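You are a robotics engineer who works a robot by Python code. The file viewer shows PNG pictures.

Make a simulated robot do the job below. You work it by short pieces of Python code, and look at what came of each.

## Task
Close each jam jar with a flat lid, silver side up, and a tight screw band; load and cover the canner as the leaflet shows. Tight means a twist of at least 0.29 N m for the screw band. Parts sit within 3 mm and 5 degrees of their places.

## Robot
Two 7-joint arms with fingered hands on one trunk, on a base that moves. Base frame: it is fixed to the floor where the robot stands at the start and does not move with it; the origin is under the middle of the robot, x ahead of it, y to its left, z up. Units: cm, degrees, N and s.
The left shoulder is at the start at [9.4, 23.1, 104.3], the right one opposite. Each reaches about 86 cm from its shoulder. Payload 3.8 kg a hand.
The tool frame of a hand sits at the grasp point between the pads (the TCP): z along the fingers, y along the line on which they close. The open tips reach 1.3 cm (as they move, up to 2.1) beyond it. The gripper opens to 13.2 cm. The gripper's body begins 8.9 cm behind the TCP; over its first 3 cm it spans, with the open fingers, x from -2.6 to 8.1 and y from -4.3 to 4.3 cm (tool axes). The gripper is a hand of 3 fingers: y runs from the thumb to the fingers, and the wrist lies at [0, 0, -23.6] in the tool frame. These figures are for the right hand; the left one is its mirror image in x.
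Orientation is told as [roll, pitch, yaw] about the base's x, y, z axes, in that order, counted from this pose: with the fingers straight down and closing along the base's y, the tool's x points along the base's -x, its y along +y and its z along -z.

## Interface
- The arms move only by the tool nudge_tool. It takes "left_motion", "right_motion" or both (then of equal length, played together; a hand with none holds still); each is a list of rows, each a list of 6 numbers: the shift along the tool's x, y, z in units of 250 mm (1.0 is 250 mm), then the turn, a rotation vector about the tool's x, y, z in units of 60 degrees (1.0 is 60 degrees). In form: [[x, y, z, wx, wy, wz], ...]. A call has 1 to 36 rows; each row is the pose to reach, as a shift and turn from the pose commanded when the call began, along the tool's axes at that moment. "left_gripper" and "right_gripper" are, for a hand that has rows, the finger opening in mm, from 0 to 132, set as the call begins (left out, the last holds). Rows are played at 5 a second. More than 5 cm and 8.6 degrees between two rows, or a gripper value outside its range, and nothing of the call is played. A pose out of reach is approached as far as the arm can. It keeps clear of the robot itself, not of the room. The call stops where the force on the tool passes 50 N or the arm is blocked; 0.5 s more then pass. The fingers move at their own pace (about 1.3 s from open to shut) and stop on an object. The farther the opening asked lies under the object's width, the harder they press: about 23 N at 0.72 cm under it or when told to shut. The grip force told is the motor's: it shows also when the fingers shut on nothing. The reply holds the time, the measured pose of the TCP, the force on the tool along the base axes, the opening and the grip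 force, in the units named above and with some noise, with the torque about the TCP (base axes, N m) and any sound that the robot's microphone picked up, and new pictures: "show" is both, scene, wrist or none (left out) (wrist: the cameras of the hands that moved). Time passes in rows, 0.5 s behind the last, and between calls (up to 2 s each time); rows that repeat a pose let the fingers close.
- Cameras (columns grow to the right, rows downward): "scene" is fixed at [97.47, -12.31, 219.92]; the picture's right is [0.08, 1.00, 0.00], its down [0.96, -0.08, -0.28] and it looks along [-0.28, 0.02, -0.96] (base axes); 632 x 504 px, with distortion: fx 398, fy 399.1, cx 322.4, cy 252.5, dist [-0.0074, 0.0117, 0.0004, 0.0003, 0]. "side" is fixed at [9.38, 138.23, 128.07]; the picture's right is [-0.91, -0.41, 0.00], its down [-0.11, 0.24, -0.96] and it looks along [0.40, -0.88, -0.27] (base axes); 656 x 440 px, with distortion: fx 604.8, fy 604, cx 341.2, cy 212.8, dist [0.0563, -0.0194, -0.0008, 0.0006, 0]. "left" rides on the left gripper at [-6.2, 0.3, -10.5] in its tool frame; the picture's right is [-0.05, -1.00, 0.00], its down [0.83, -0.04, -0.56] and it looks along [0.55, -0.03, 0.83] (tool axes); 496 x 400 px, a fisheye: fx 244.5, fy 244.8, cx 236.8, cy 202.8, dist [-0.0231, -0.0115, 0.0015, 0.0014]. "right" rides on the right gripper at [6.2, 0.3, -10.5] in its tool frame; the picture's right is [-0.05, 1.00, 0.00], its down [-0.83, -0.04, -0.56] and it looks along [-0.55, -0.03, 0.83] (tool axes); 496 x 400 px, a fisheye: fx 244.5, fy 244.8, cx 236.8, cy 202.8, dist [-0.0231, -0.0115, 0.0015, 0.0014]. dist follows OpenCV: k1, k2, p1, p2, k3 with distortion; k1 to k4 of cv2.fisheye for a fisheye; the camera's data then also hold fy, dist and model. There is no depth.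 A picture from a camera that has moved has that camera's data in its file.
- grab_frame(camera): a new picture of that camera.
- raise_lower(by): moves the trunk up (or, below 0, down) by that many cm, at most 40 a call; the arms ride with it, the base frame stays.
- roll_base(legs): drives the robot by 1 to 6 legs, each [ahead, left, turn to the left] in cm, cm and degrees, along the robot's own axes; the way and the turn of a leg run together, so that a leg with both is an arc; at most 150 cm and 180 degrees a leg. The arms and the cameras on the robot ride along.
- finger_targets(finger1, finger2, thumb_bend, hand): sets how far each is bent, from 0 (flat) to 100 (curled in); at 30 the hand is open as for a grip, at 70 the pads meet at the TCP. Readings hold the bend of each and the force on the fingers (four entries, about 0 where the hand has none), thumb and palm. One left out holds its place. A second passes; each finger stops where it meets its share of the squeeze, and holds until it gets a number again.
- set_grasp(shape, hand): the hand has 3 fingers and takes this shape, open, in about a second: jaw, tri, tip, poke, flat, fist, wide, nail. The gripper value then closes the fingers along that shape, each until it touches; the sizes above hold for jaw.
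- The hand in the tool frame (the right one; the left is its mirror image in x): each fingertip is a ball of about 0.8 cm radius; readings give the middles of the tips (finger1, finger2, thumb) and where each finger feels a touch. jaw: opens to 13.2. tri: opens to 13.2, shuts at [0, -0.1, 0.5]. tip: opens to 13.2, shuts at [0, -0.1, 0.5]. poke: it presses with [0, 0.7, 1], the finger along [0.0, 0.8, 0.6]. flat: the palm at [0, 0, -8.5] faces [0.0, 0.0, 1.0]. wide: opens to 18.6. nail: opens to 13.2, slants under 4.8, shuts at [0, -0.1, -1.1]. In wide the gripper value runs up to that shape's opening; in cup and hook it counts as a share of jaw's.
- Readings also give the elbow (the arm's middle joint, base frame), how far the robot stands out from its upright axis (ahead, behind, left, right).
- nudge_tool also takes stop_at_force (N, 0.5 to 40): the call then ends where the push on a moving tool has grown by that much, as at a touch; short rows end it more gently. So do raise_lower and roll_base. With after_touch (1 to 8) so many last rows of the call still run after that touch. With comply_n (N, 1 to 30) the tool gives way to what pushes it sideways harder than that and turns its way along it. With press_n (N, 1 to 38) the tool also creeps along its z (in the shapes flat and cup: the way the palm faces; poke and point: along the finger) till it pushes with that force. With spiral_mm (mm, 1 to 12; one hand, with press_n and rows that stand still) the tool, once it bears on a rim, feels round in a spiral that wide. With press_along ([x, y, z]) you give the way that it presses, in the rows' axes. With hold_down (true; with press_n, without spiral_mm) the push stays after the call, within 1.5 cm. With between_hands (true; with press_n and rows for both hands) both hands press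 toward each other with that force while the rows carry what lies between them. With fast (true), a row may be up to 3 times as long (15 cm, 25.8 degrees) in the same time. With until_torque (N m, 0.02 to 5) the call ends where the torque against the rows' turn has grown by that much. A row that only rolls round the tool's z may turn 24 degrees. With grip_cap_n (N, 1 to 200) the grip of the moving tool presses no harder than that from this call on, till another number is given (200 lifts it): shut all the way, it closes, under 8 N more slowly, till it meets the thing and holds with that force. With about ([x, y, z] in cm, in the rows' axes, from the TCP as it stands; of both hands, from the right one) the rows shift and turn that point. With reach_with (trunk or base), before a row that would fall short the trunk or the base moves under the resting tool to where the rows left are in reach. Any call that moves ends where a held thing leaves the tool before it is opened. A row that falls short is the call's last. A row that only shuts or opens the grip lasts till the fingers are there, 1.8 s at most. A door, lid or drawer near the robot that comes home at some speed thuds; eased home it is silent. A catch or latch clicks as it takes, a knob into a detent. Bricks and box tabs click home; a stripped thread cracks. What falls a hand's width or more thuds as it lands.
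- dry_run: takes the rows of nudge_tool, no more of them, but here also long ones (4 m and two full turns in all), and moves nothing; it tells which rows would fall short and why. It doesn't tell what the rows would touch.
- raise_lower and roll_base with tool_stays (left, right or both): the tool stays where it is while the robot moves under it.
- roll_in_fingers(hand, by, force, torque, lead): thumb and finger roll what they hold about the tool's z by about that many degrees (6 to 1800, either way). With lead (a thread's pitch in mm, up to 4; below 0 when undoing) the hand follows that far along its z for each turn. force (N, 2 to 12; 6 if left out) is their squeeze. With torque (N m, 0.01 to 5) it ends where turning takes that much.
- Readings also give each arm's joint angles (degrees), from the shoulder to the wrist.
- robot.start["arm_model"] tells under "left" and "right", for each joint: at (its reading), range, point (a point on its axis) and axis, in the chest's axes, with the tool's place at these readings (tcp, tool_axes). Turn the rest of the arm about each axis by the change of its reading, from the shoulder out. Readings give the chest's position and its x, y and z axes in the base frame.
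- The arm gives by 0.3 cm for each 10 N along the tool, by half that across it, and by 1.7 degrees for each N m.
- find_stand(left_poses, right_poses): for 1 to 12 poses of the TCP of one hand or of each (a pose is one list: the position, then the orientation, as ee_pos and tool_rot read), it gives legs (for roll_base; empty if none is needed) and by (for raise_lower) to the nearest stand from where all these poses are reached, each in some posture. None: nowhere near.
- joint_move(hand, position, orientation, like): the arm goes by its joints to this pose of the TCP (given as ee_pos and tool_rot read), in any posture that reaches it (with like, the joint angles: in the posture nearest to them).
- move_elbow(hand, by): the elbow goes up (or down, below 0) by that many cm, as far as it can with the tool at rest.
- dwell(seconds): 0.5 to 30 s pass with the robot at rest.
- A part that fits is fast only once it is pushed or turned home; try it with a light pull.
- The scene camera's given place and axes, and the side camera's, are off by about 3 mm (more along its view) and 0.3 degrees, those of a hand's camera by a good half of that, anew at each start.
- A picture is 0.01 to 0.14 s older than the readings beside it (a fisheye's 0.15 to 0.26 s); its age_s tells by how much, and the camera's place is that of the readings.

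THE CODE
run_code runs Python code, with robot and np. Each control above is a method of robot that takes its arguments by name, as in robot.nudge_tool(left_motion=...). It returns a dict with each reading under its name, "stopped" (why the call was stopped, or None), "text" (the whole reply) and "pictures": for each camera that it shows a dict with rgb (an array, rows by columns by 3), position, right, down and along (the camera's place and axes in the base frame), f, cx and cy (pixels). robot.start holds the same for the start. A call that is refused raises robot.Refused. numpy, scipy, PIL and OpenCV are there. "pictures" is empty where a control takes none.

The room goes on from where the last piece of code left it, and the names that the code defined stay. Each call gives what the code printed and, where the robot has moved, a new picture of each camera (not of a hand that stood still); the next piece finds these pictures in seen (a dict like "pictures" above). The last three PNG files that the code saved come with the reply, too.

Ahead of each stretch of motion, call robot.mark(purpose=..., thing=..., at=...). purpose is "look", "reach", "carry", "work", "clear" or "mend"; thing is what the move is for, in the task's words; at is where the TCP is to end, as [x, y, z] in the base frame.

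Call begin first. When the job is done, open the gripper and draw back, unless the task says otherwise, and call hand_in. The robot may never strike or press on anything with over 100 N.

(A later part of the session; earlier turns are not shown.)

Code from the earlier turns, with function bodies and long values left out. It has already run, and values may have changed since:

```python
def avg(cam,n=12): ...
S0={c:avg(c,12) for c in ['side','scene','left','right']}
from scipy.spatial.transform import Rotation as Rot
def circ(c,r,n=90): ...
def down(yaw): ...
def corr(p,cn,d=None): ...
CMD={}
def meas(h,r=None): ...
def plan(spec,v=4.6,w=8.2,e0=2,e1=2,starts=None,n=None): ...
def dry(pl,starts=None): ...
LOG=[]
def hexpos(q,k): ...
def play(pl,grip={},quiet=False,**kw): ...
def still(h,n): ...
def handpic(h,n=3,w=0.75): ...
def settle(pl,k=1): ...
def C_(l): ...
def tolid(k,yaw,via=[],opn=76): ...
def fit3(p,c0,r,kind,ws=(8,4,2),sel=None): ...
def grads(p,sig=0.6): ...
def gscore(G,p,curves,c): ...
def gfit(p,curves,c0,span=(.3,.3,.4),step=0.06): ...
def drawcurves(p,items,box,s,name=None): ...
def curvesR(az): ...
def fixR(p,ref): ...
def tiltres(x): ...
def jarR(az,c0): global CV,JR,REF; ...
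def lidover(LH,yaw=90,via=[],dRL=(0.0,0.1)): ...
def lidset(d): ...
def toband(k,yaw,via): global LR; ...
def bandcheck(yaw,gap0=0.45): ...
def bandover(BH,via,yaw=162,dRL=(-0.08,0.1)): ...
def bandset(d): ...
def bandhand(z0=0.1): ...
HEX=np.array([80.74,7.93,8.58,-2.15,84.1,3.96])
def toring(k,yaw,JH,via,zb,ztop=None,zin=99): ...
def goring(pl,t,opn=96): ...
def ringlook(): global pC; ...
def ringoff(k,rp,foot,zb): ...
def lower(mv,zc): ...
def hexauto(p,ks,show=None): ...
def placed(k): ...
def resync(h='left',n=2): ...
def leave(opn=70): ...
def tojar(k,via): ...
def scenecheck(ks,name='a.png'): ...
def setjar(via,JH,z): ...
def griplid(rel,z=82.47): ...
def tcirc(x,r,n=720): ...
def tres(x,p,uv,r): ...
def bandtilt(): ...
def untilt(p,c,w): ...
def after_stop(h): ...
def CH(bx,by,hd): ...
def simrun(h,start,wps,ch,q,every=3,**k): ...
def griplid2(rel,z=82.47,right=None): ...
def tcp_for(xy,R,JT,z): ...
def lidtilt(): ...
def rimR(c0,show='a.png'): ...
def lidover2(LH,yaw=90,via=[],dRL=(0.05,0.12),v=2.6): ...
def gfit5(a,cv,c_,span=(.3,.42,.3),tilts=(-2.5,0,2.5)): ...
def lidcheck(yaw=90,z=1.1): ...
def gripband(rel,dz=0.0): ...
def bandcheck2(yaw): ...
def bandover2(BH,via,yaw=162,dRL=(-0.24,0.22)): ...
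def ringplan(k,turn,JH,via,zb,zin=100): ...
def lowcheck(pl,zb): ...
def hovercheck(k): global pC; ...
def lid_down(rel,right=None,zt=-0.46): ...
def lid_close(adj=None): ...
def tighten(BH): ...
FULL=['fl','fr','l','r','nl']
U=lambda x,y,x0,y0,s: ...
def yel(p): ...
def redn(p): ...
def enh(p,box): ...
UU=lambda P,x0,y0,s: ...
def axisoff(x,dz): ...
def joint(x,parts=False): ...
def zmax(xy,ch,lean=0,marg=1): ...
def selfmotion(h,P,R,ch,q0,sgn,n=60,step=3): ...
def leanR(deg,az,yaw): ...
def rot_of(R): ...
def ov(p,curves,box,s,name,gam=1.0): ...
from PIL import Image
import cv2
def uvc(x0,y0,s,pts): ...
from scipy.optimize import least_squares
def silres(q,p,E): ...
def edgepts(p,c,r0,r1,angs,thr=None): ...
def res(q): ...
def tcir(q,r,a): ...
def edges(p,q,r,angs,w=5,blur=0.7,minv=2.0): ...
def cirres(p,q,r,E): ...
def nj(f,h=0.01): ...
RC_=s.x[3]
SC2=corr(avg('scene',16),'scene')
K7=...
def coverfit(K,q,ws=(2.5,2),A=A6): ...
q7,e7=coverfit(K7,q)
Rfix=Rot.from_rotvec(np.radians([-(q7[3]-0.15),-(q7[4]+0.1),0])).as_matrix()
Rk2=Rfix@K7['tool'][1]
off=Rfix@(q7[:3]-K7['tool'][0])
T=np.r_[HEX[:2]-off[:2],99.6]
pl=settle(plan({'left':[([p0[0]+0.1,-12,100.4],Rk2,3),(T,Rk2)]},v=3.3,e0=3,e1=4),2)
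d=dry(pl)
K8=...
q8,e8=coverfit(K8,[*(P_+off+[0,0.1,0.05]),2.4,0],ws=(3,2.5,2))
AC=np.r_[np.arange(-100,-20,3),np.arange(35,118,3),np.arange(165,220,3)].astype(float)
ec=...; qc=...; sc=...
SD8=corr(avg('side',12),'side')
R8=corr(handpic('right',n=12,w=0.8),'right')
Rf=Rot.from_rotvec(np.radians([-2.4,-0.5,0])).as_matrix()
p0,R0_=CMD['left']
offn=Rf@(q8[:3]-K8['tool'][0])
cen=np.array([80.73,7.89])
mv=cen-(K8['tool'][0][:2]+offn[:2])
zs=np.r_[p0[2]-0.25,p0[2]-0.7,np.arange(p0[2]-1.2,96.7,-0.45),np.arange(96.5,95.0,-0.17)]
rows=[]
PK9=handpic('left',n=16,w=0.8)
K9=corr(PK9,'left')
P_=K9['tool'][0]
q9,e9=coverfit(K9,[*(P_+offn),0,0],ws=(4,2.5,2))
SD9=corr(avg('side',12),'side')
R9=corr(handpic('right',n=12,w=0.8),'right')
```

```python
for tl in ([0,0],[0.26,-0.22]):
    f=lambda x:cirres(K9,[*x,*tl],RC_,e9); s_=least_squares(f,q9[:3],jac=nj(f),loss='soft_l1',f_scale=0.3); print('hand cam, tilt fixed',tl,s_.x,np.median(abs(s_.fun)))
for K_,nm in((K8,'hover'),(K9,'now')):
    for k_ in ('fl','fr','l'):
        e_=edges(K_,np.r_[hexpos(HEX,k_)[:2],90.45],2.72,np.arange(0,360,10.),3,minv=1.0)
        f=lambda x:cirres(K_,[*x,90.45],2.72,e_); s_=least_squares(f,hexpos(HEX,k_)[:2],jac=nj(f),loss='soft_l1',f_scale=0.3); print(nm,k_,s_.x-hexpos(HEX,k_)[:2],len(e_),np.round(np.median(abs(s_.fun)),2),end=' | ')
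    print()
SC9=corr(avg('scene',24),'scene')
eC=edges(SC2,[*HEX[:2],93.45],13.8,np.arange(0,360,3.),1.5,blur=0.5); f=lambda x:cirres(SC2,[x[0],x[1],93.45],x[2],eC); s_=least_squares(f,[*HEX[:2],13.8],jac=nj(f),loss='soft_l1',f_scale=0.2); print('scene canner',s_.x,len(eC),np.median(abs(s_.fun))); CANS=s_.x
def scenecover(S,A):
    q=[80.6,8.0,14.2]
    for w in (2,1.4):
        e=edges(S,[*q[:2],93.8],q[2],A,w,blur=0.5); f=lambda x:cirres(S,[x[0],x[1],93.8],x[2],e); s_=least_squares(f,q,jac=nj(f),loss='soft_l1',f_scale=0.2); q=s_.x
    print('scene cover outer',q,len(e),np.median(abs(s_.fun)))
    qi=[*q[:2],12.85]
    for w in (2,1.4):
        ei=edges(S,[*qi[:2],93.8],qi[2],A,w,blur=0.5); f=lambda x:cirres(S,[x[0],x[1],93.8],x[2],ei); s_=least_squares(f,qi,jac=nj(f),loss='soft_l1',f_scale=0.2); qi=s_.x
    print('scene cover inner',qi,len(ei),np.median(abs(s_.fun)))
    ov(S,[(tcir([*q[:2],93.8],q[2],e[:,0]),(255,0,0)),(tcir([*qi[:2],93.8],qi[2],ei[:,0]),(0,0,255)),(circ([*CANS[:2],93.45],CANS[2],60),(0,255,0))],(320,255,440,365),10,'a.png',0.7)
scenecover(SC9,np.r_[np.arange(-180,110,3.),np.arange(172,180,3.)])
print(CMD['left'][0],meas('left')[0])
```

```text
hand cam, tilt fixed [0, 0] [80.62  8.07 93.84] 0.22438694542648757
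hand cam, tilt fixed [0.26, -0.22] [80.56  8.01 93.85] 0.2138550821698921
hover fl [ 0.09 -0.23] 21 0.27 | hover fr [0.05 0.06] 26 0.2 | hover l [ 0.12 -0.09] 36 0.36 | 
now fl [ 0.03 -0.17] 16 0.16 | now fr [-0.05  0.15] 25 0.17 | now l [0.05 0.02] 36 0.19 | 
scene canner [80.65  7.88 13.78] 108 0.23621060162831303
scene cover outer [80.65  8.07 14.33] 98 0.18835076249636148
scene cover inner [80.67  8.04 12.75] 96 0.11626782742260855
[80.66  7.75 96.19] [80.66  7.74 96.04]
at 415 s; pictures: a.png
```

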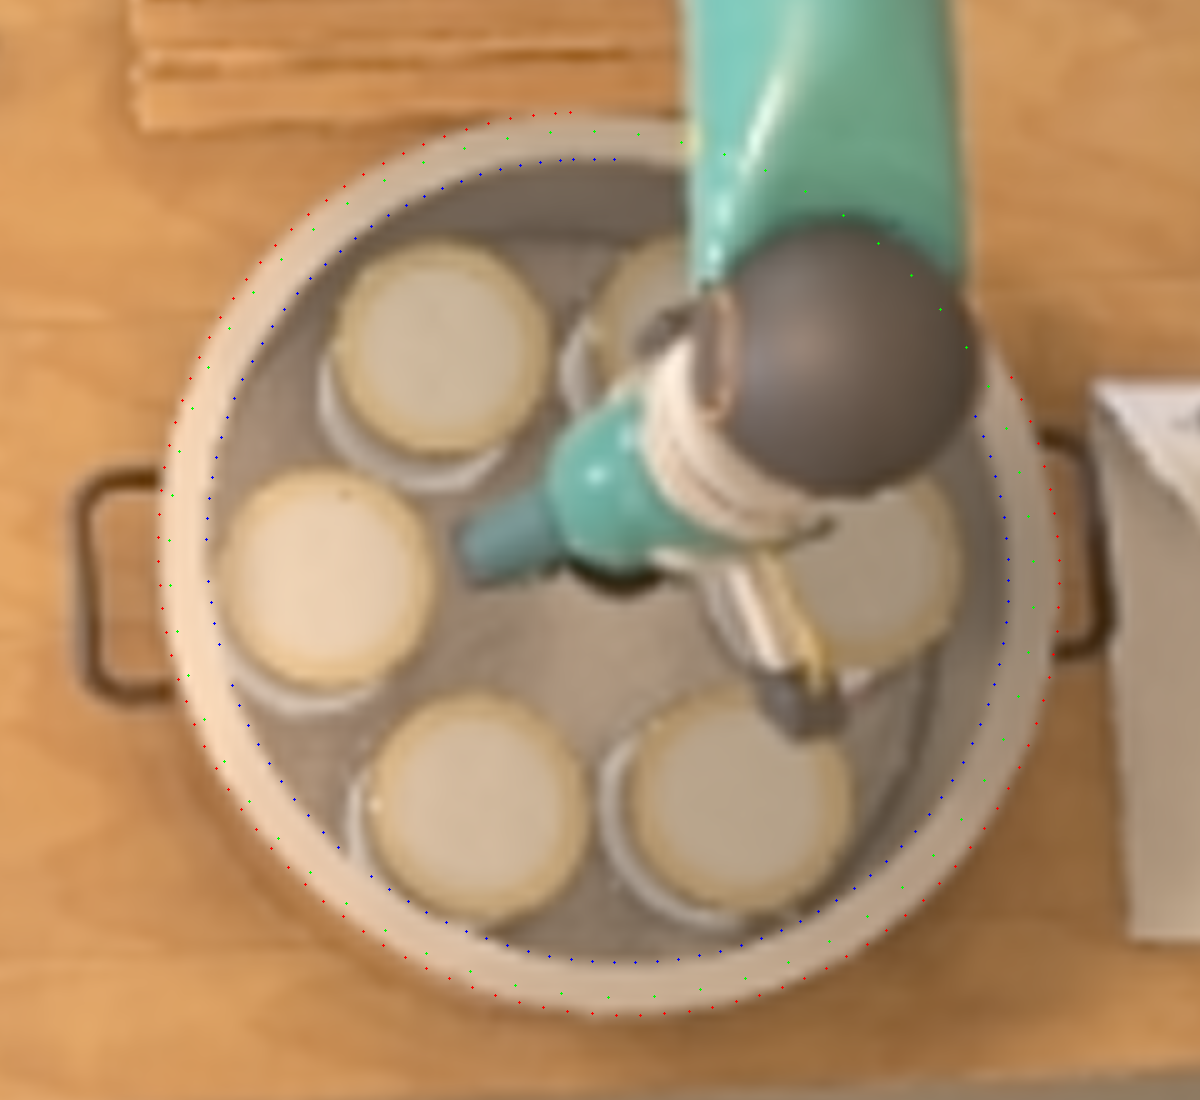

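```python
p0,Rr=CMD['left']
r=play({'left':[(p0+[0.03,-0.11,-0.08],Rr)]})
robot.mark(purpose='clear',thing='canner cover',at=[62,-4,106])
r=play({'left':still('left',1)},grip={'left':49})
PK10=handpic('left',n=16,w=0.8); K10=corr(PK10,'left')
q10,e10=coverfit(K10,q9,ws=(4,2.5,2))
f=lambda x:cirres(K10,[*x,0.13,-0.11],RC_,e10); s_=least_squares(f,q10[:3],jac=nj(f),loss='soft_l1',f_scale=0.3); print('level fit',s_.x)
scenecover(corr(avg('scene',24),'scene'),np.r_[np.arange(-180,110,3.),np.arange(172,180,3.)])
ov(K10,[(tcir(q10,RC_,e10[:,0]),(255,0,0))],(0,0,496,330),3,'b.png',0.7)
```

```text
t 416.0 stopped: None
  L [80.72  7.55 96.11] [-7.0, -1.0, 10.3] err [ 0.03 -0.09 -0.  ] [ 0.1 -0.2  0.2] F [-0.2, 1.3, -3.7] T [-0.08, 0.01, 0.02]
    open 2.98 grip 17.3 ff [9.0, 8.9] [12.9, 0.0] tips [[-1.2, 2.19, 0.57], [1.2, 2.05, 0.47], [-0.06, -2.08, 0.37]] q [119, 118, -95, 80, -69, 90, -74] elb [50, 10, 117]
   * left_touch : [[-0.87, 1.98, 0.07], [0.94, 1.96, 0.23], [-0.03, -1.6, 0.22]]
   * left joints allow a turn about the tool's z of : [90.0, -240.0]
t 417.9 stopped: None
  L [80.77  7.51 96.23] [-6.8, -1.0, 10.4] err [ 0.06 -0.08  0.07] [ 0.3 -0.2  0.3] F [0.2, -0.8, 3.9] T [0.09, 0.04, 0.02]
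    open 5.25 grip 0.0 ff [1.0, 2.8] [0.0, 0.0] tips [[-1.13, 3.74, 0.48], [1.14, 3.47, 0.61], [-0.04, -3.42, 0.39]] q [119, 118, -94, 80, -70, 90, -74] elb [50, 11, 117]
   * left_mean force : [0.19, -0.33, 0.88]
   * left_touch : [[-0.76, 3.7, 1.43], [1.47, 3.5, 1.4], None]
   * right_mean force : [0.1, 0.08, 0.17]
   * left joints allow a turn about the tool's z of : [90.0, -240.0]
cover [80.52  7.95 93.89] - tcp [-0.2   0.38 -2.35] tilt [ 0.02 -0.61] 57 0.17238029984334494
level fit [80.66  7.92 93.88]
scene cover outer [80.68  7.89 14.32] 99 0.1761109740019164
scene cover inner [80.69  7.88 12.75] 96 0.19354575490940873
at 418 s; pictures: scene, left, side, a.png, b.png
```

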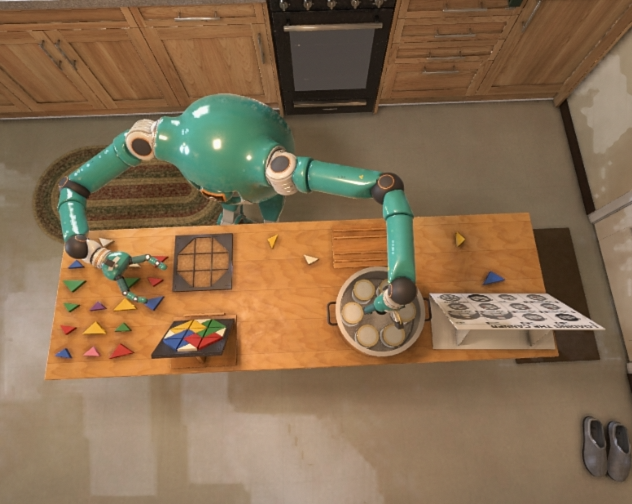

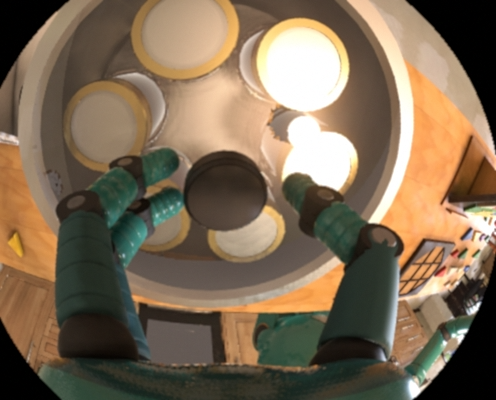

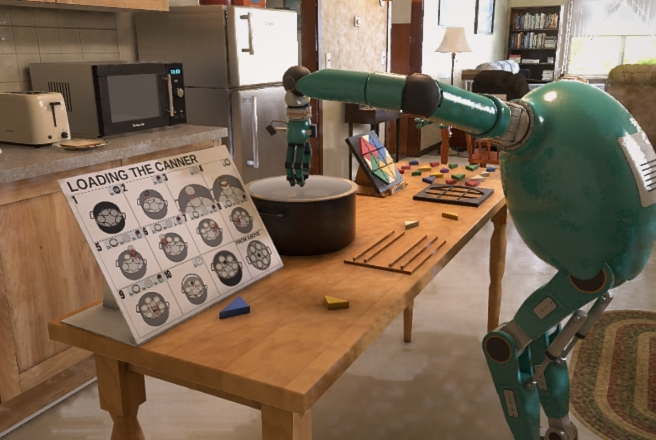

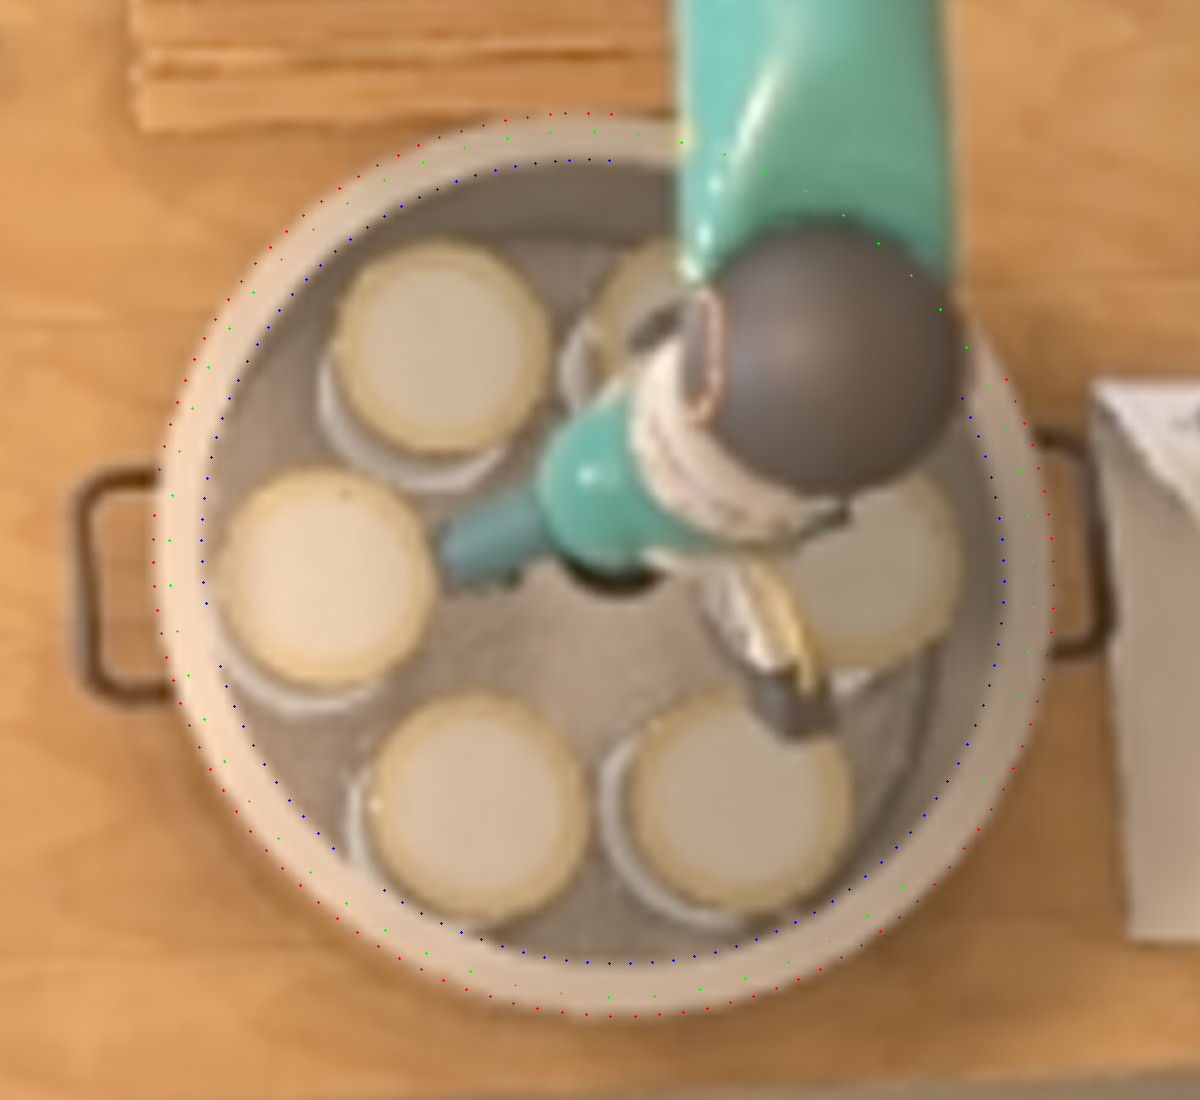

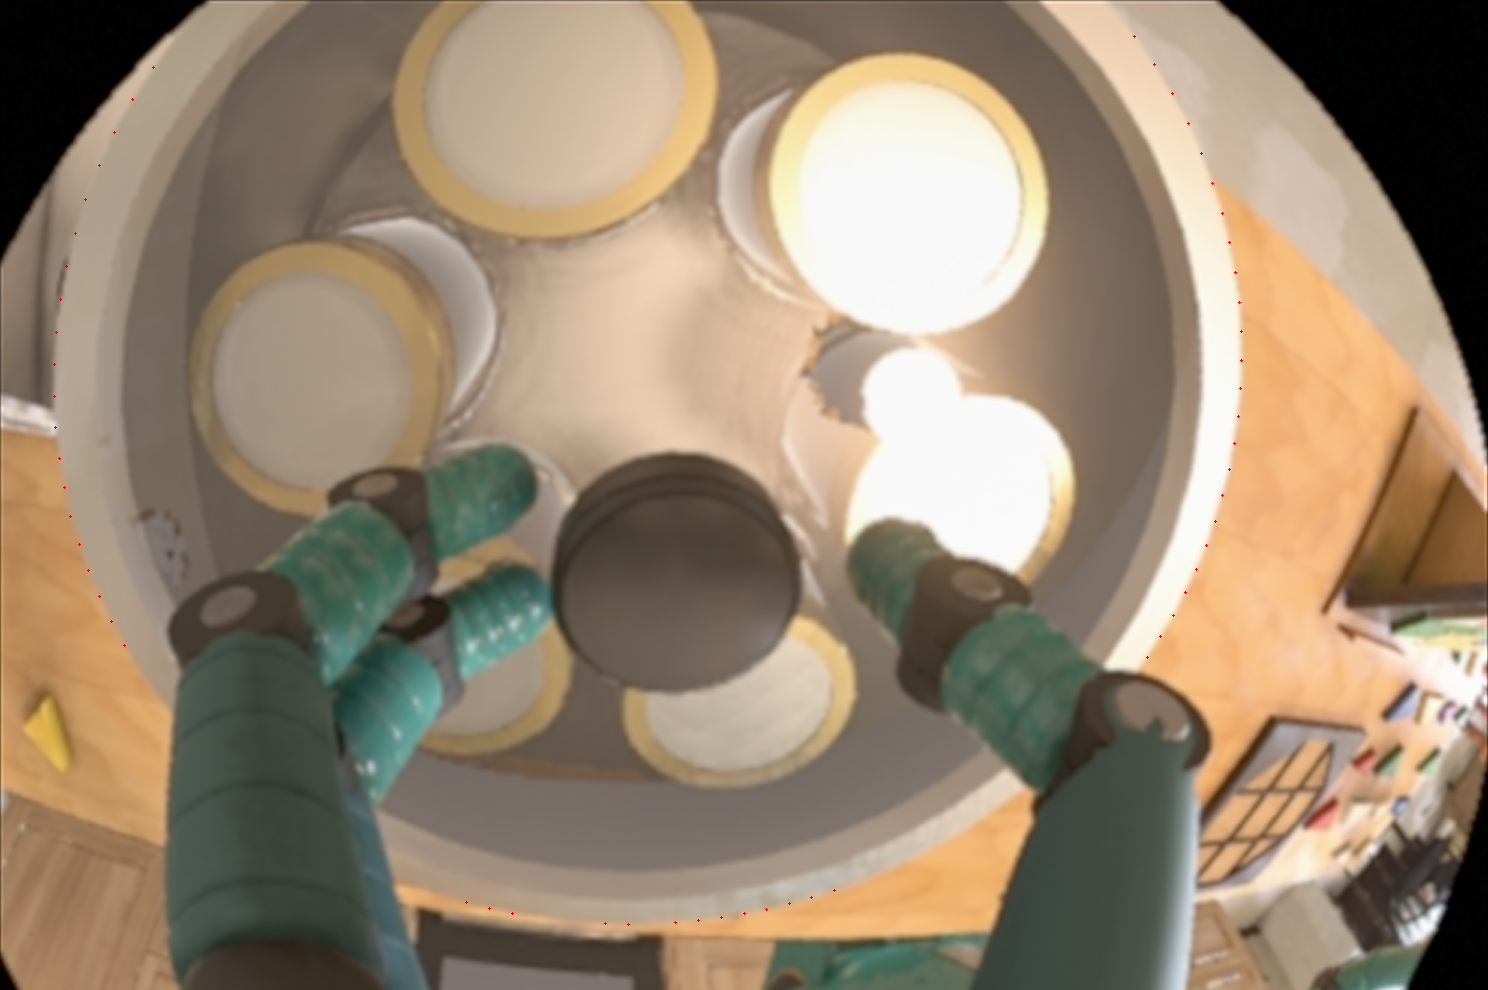

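```python
after_stop('left'); p0,Rr=CMD['left']
for end,Re in (([66,-16,104],leanR(15,0,0)),([68,-18,104],leanR(20,0,0)),([70,-20,103],down(0))):
    pl=plan({'left':[([p0[0],p0[1],101.5],Rr,2.5),(end,Re)]},v=4.0,e0=3,e1=3)
    d=dry(pl); print(end,d.split('\n')[0])
    if d.startswith('every row'): break
if d.startswith('every row'):
    robot.mark(purpose='clear',thing='canner cover',at=[float(x) for x in end])
    r=play(settle(pl,1),grip={})
    SCF=corr(avg('scene',24),'scene'); scenecover(SCF,np.arange(0,360,3.)); 
    scenecheck(FULL,'b.png')
    ov(corr(avg('side',12),'side'),[],(230,150,370,265),9,'c.png',0.7)
```

```text
[66, -16, 104] every row is in reach
t 420.8 stopped: None
  L [ 65.9  -15.77 103.87] [0.0, -15.0, 0.0] err [-0.1   0.23 -0.13] [0. 0. 0.] F [0.5, -1.2, 0.3] T [0.01, -0.01, -0.02]
    open 4.97 grip 0.1 ff [0.0, 0.0] [0.0, 0.0] tips [[-1.24, 3.27, 0.52], [1.18, 3.37, 0.51], [-0.04, -3.42, 0.39]] q [131, 120, -70, 138, -67, 99, -20] elb [49, 11, 118]
   * left joints allow a turn about the tool's z of : [150.0, -190.0]
scene cover outer [80.66  7.9  14.33] 120 0.18855141223028665
scene cover inner [80.7   7.87 12.75] 116 0.1922021943627959
fl [ 0.14 -0.14]; fr [0.04 0.08]; l [0.09 0.08]; r [-0.05  0.01]; nl [ 0.04 -0.03]; nr [ 0.03 -0.01];
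at 421 s; pictures: scene, left, side, a.png, b.png, c.png
```

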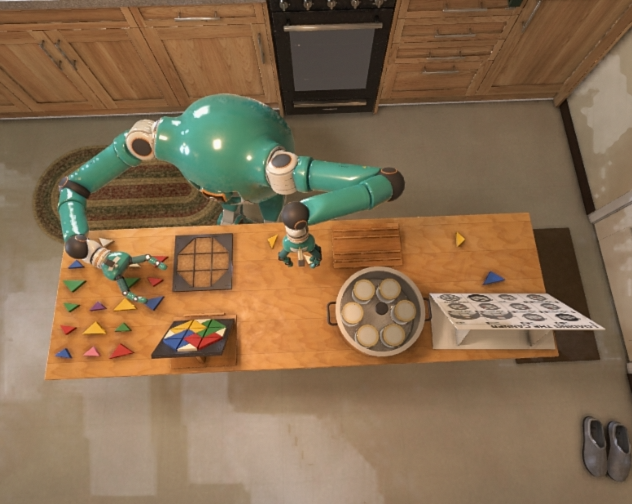

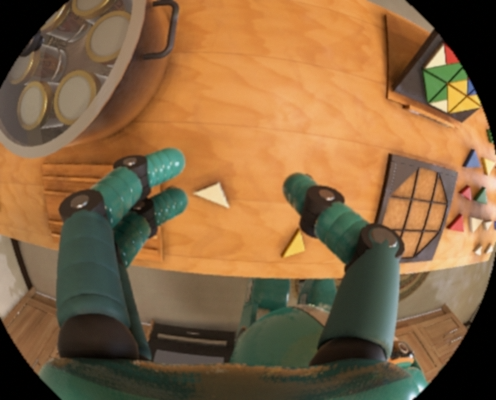

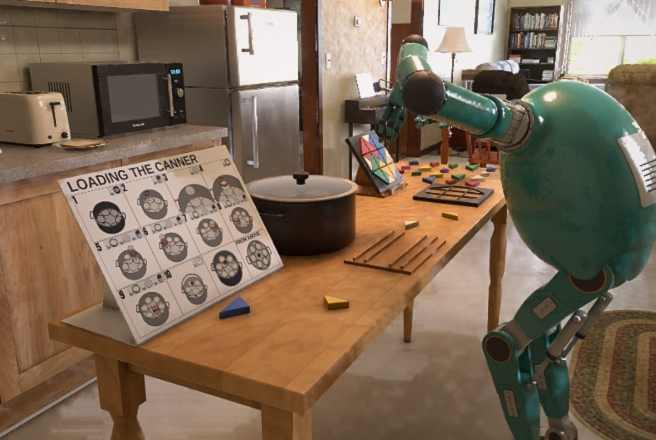

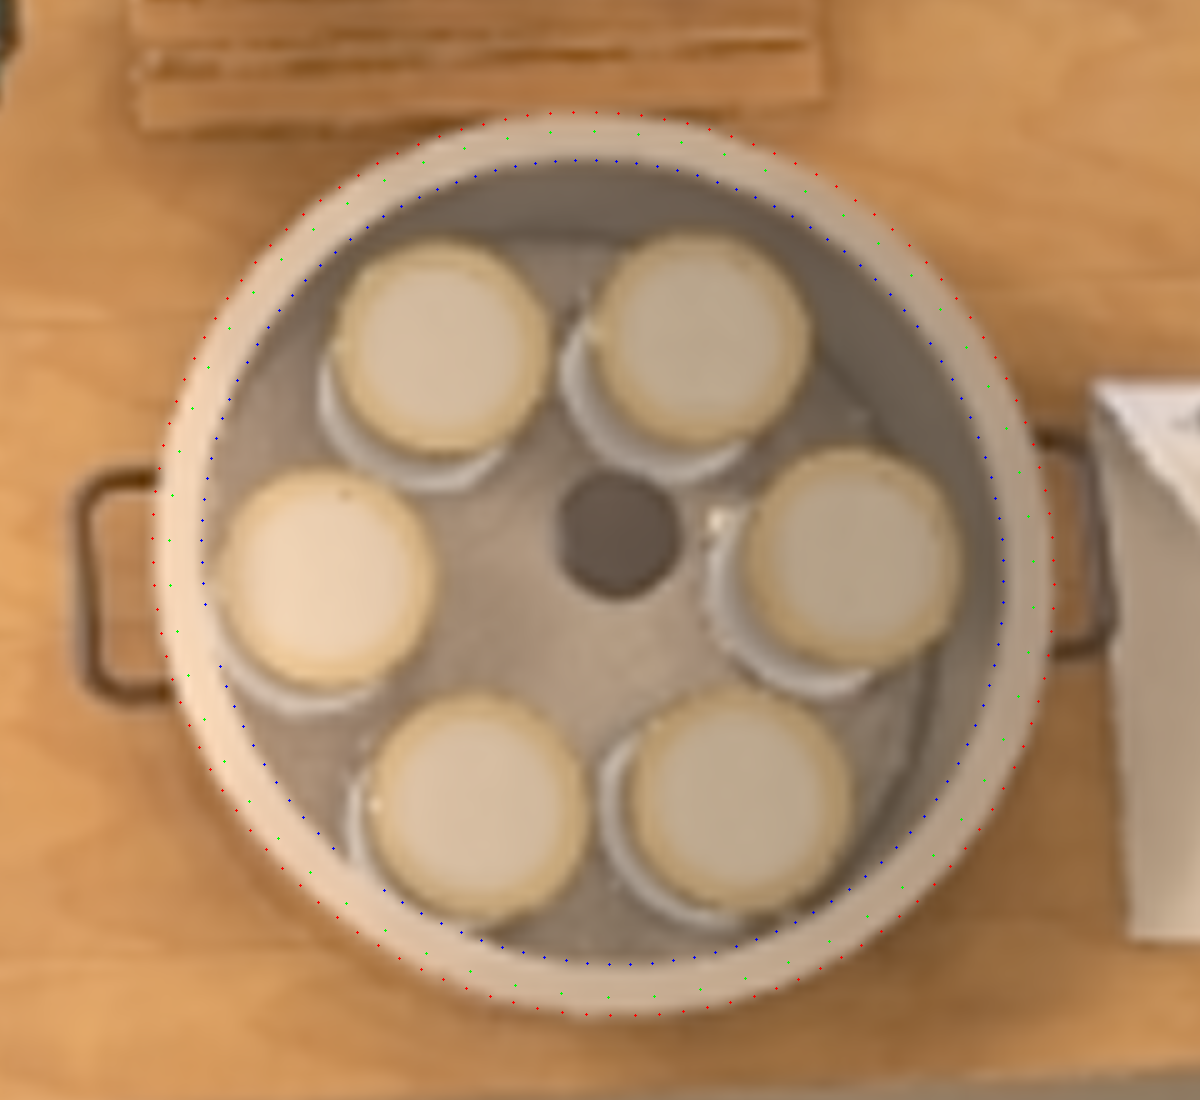

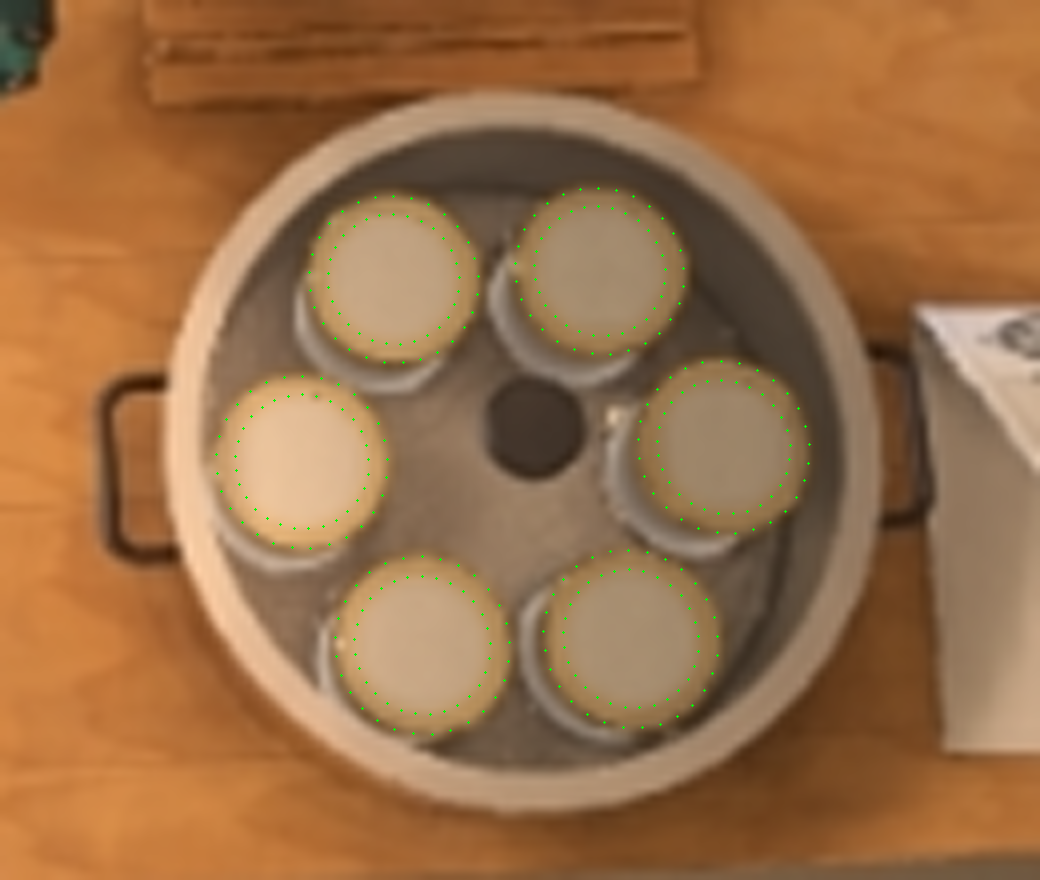

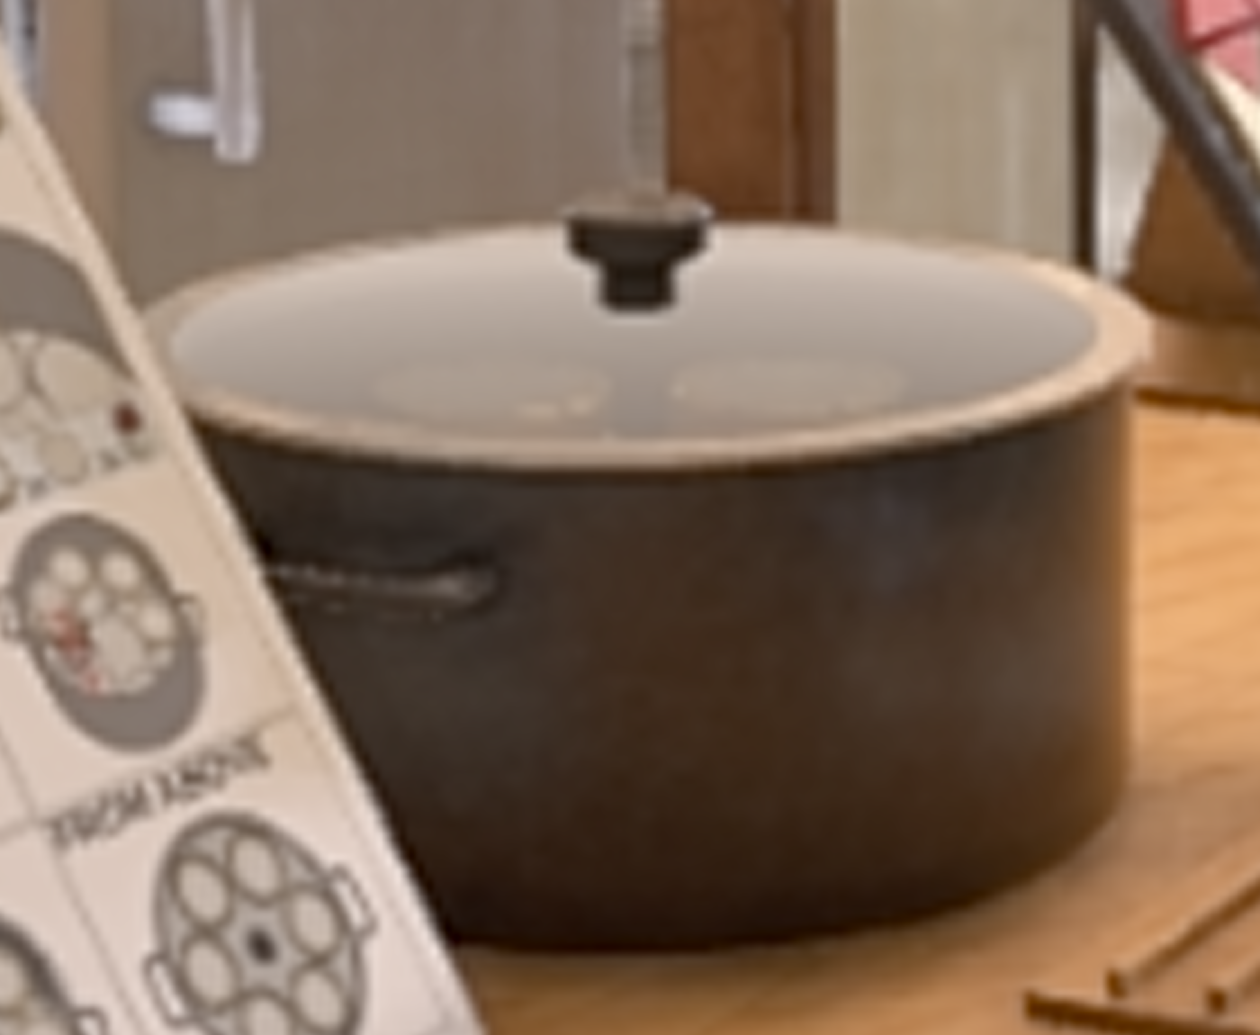

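```python
s0=S0['scene']; a0=s0['rgb'] if isinstance(s0,dict) else s0
a1=avg('scene',12)['rgb']
A=np.vstack([cv2.resize(x[200:390,35:615],None,fx=2.6,fy=2.6,interpolation=cv2.INTER_CUBIC) for x in (a0,a1)]); Image.fromarray(A).save('a.png')
snd=[ (i,l) for i,r_ in enumerate(LOG) for l in (r_['text'] if isinstance(r_,dict) and 'text' in r_ else str(r_)).split('\n') if any(w in l.lower() for w in ('sound','thud','crack','heard'))]
print(len(LOG),snd[:20])
```

```text
192 []
at 421 s; pictures: a.png
```

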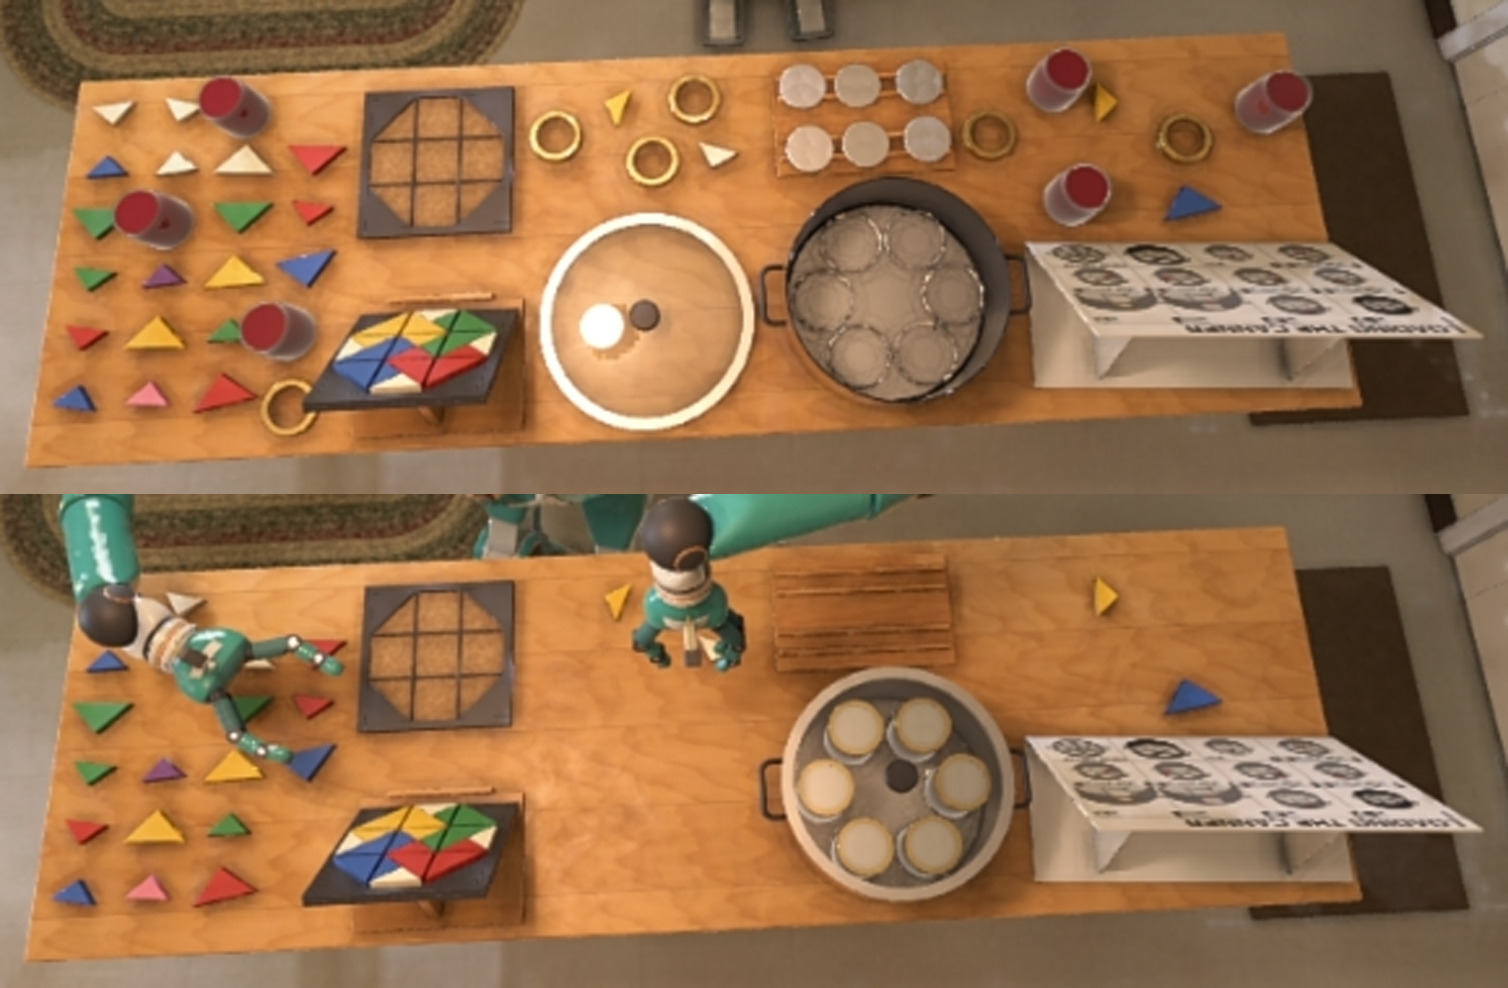

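Request:
hand_in()

```text
Handed in.
```

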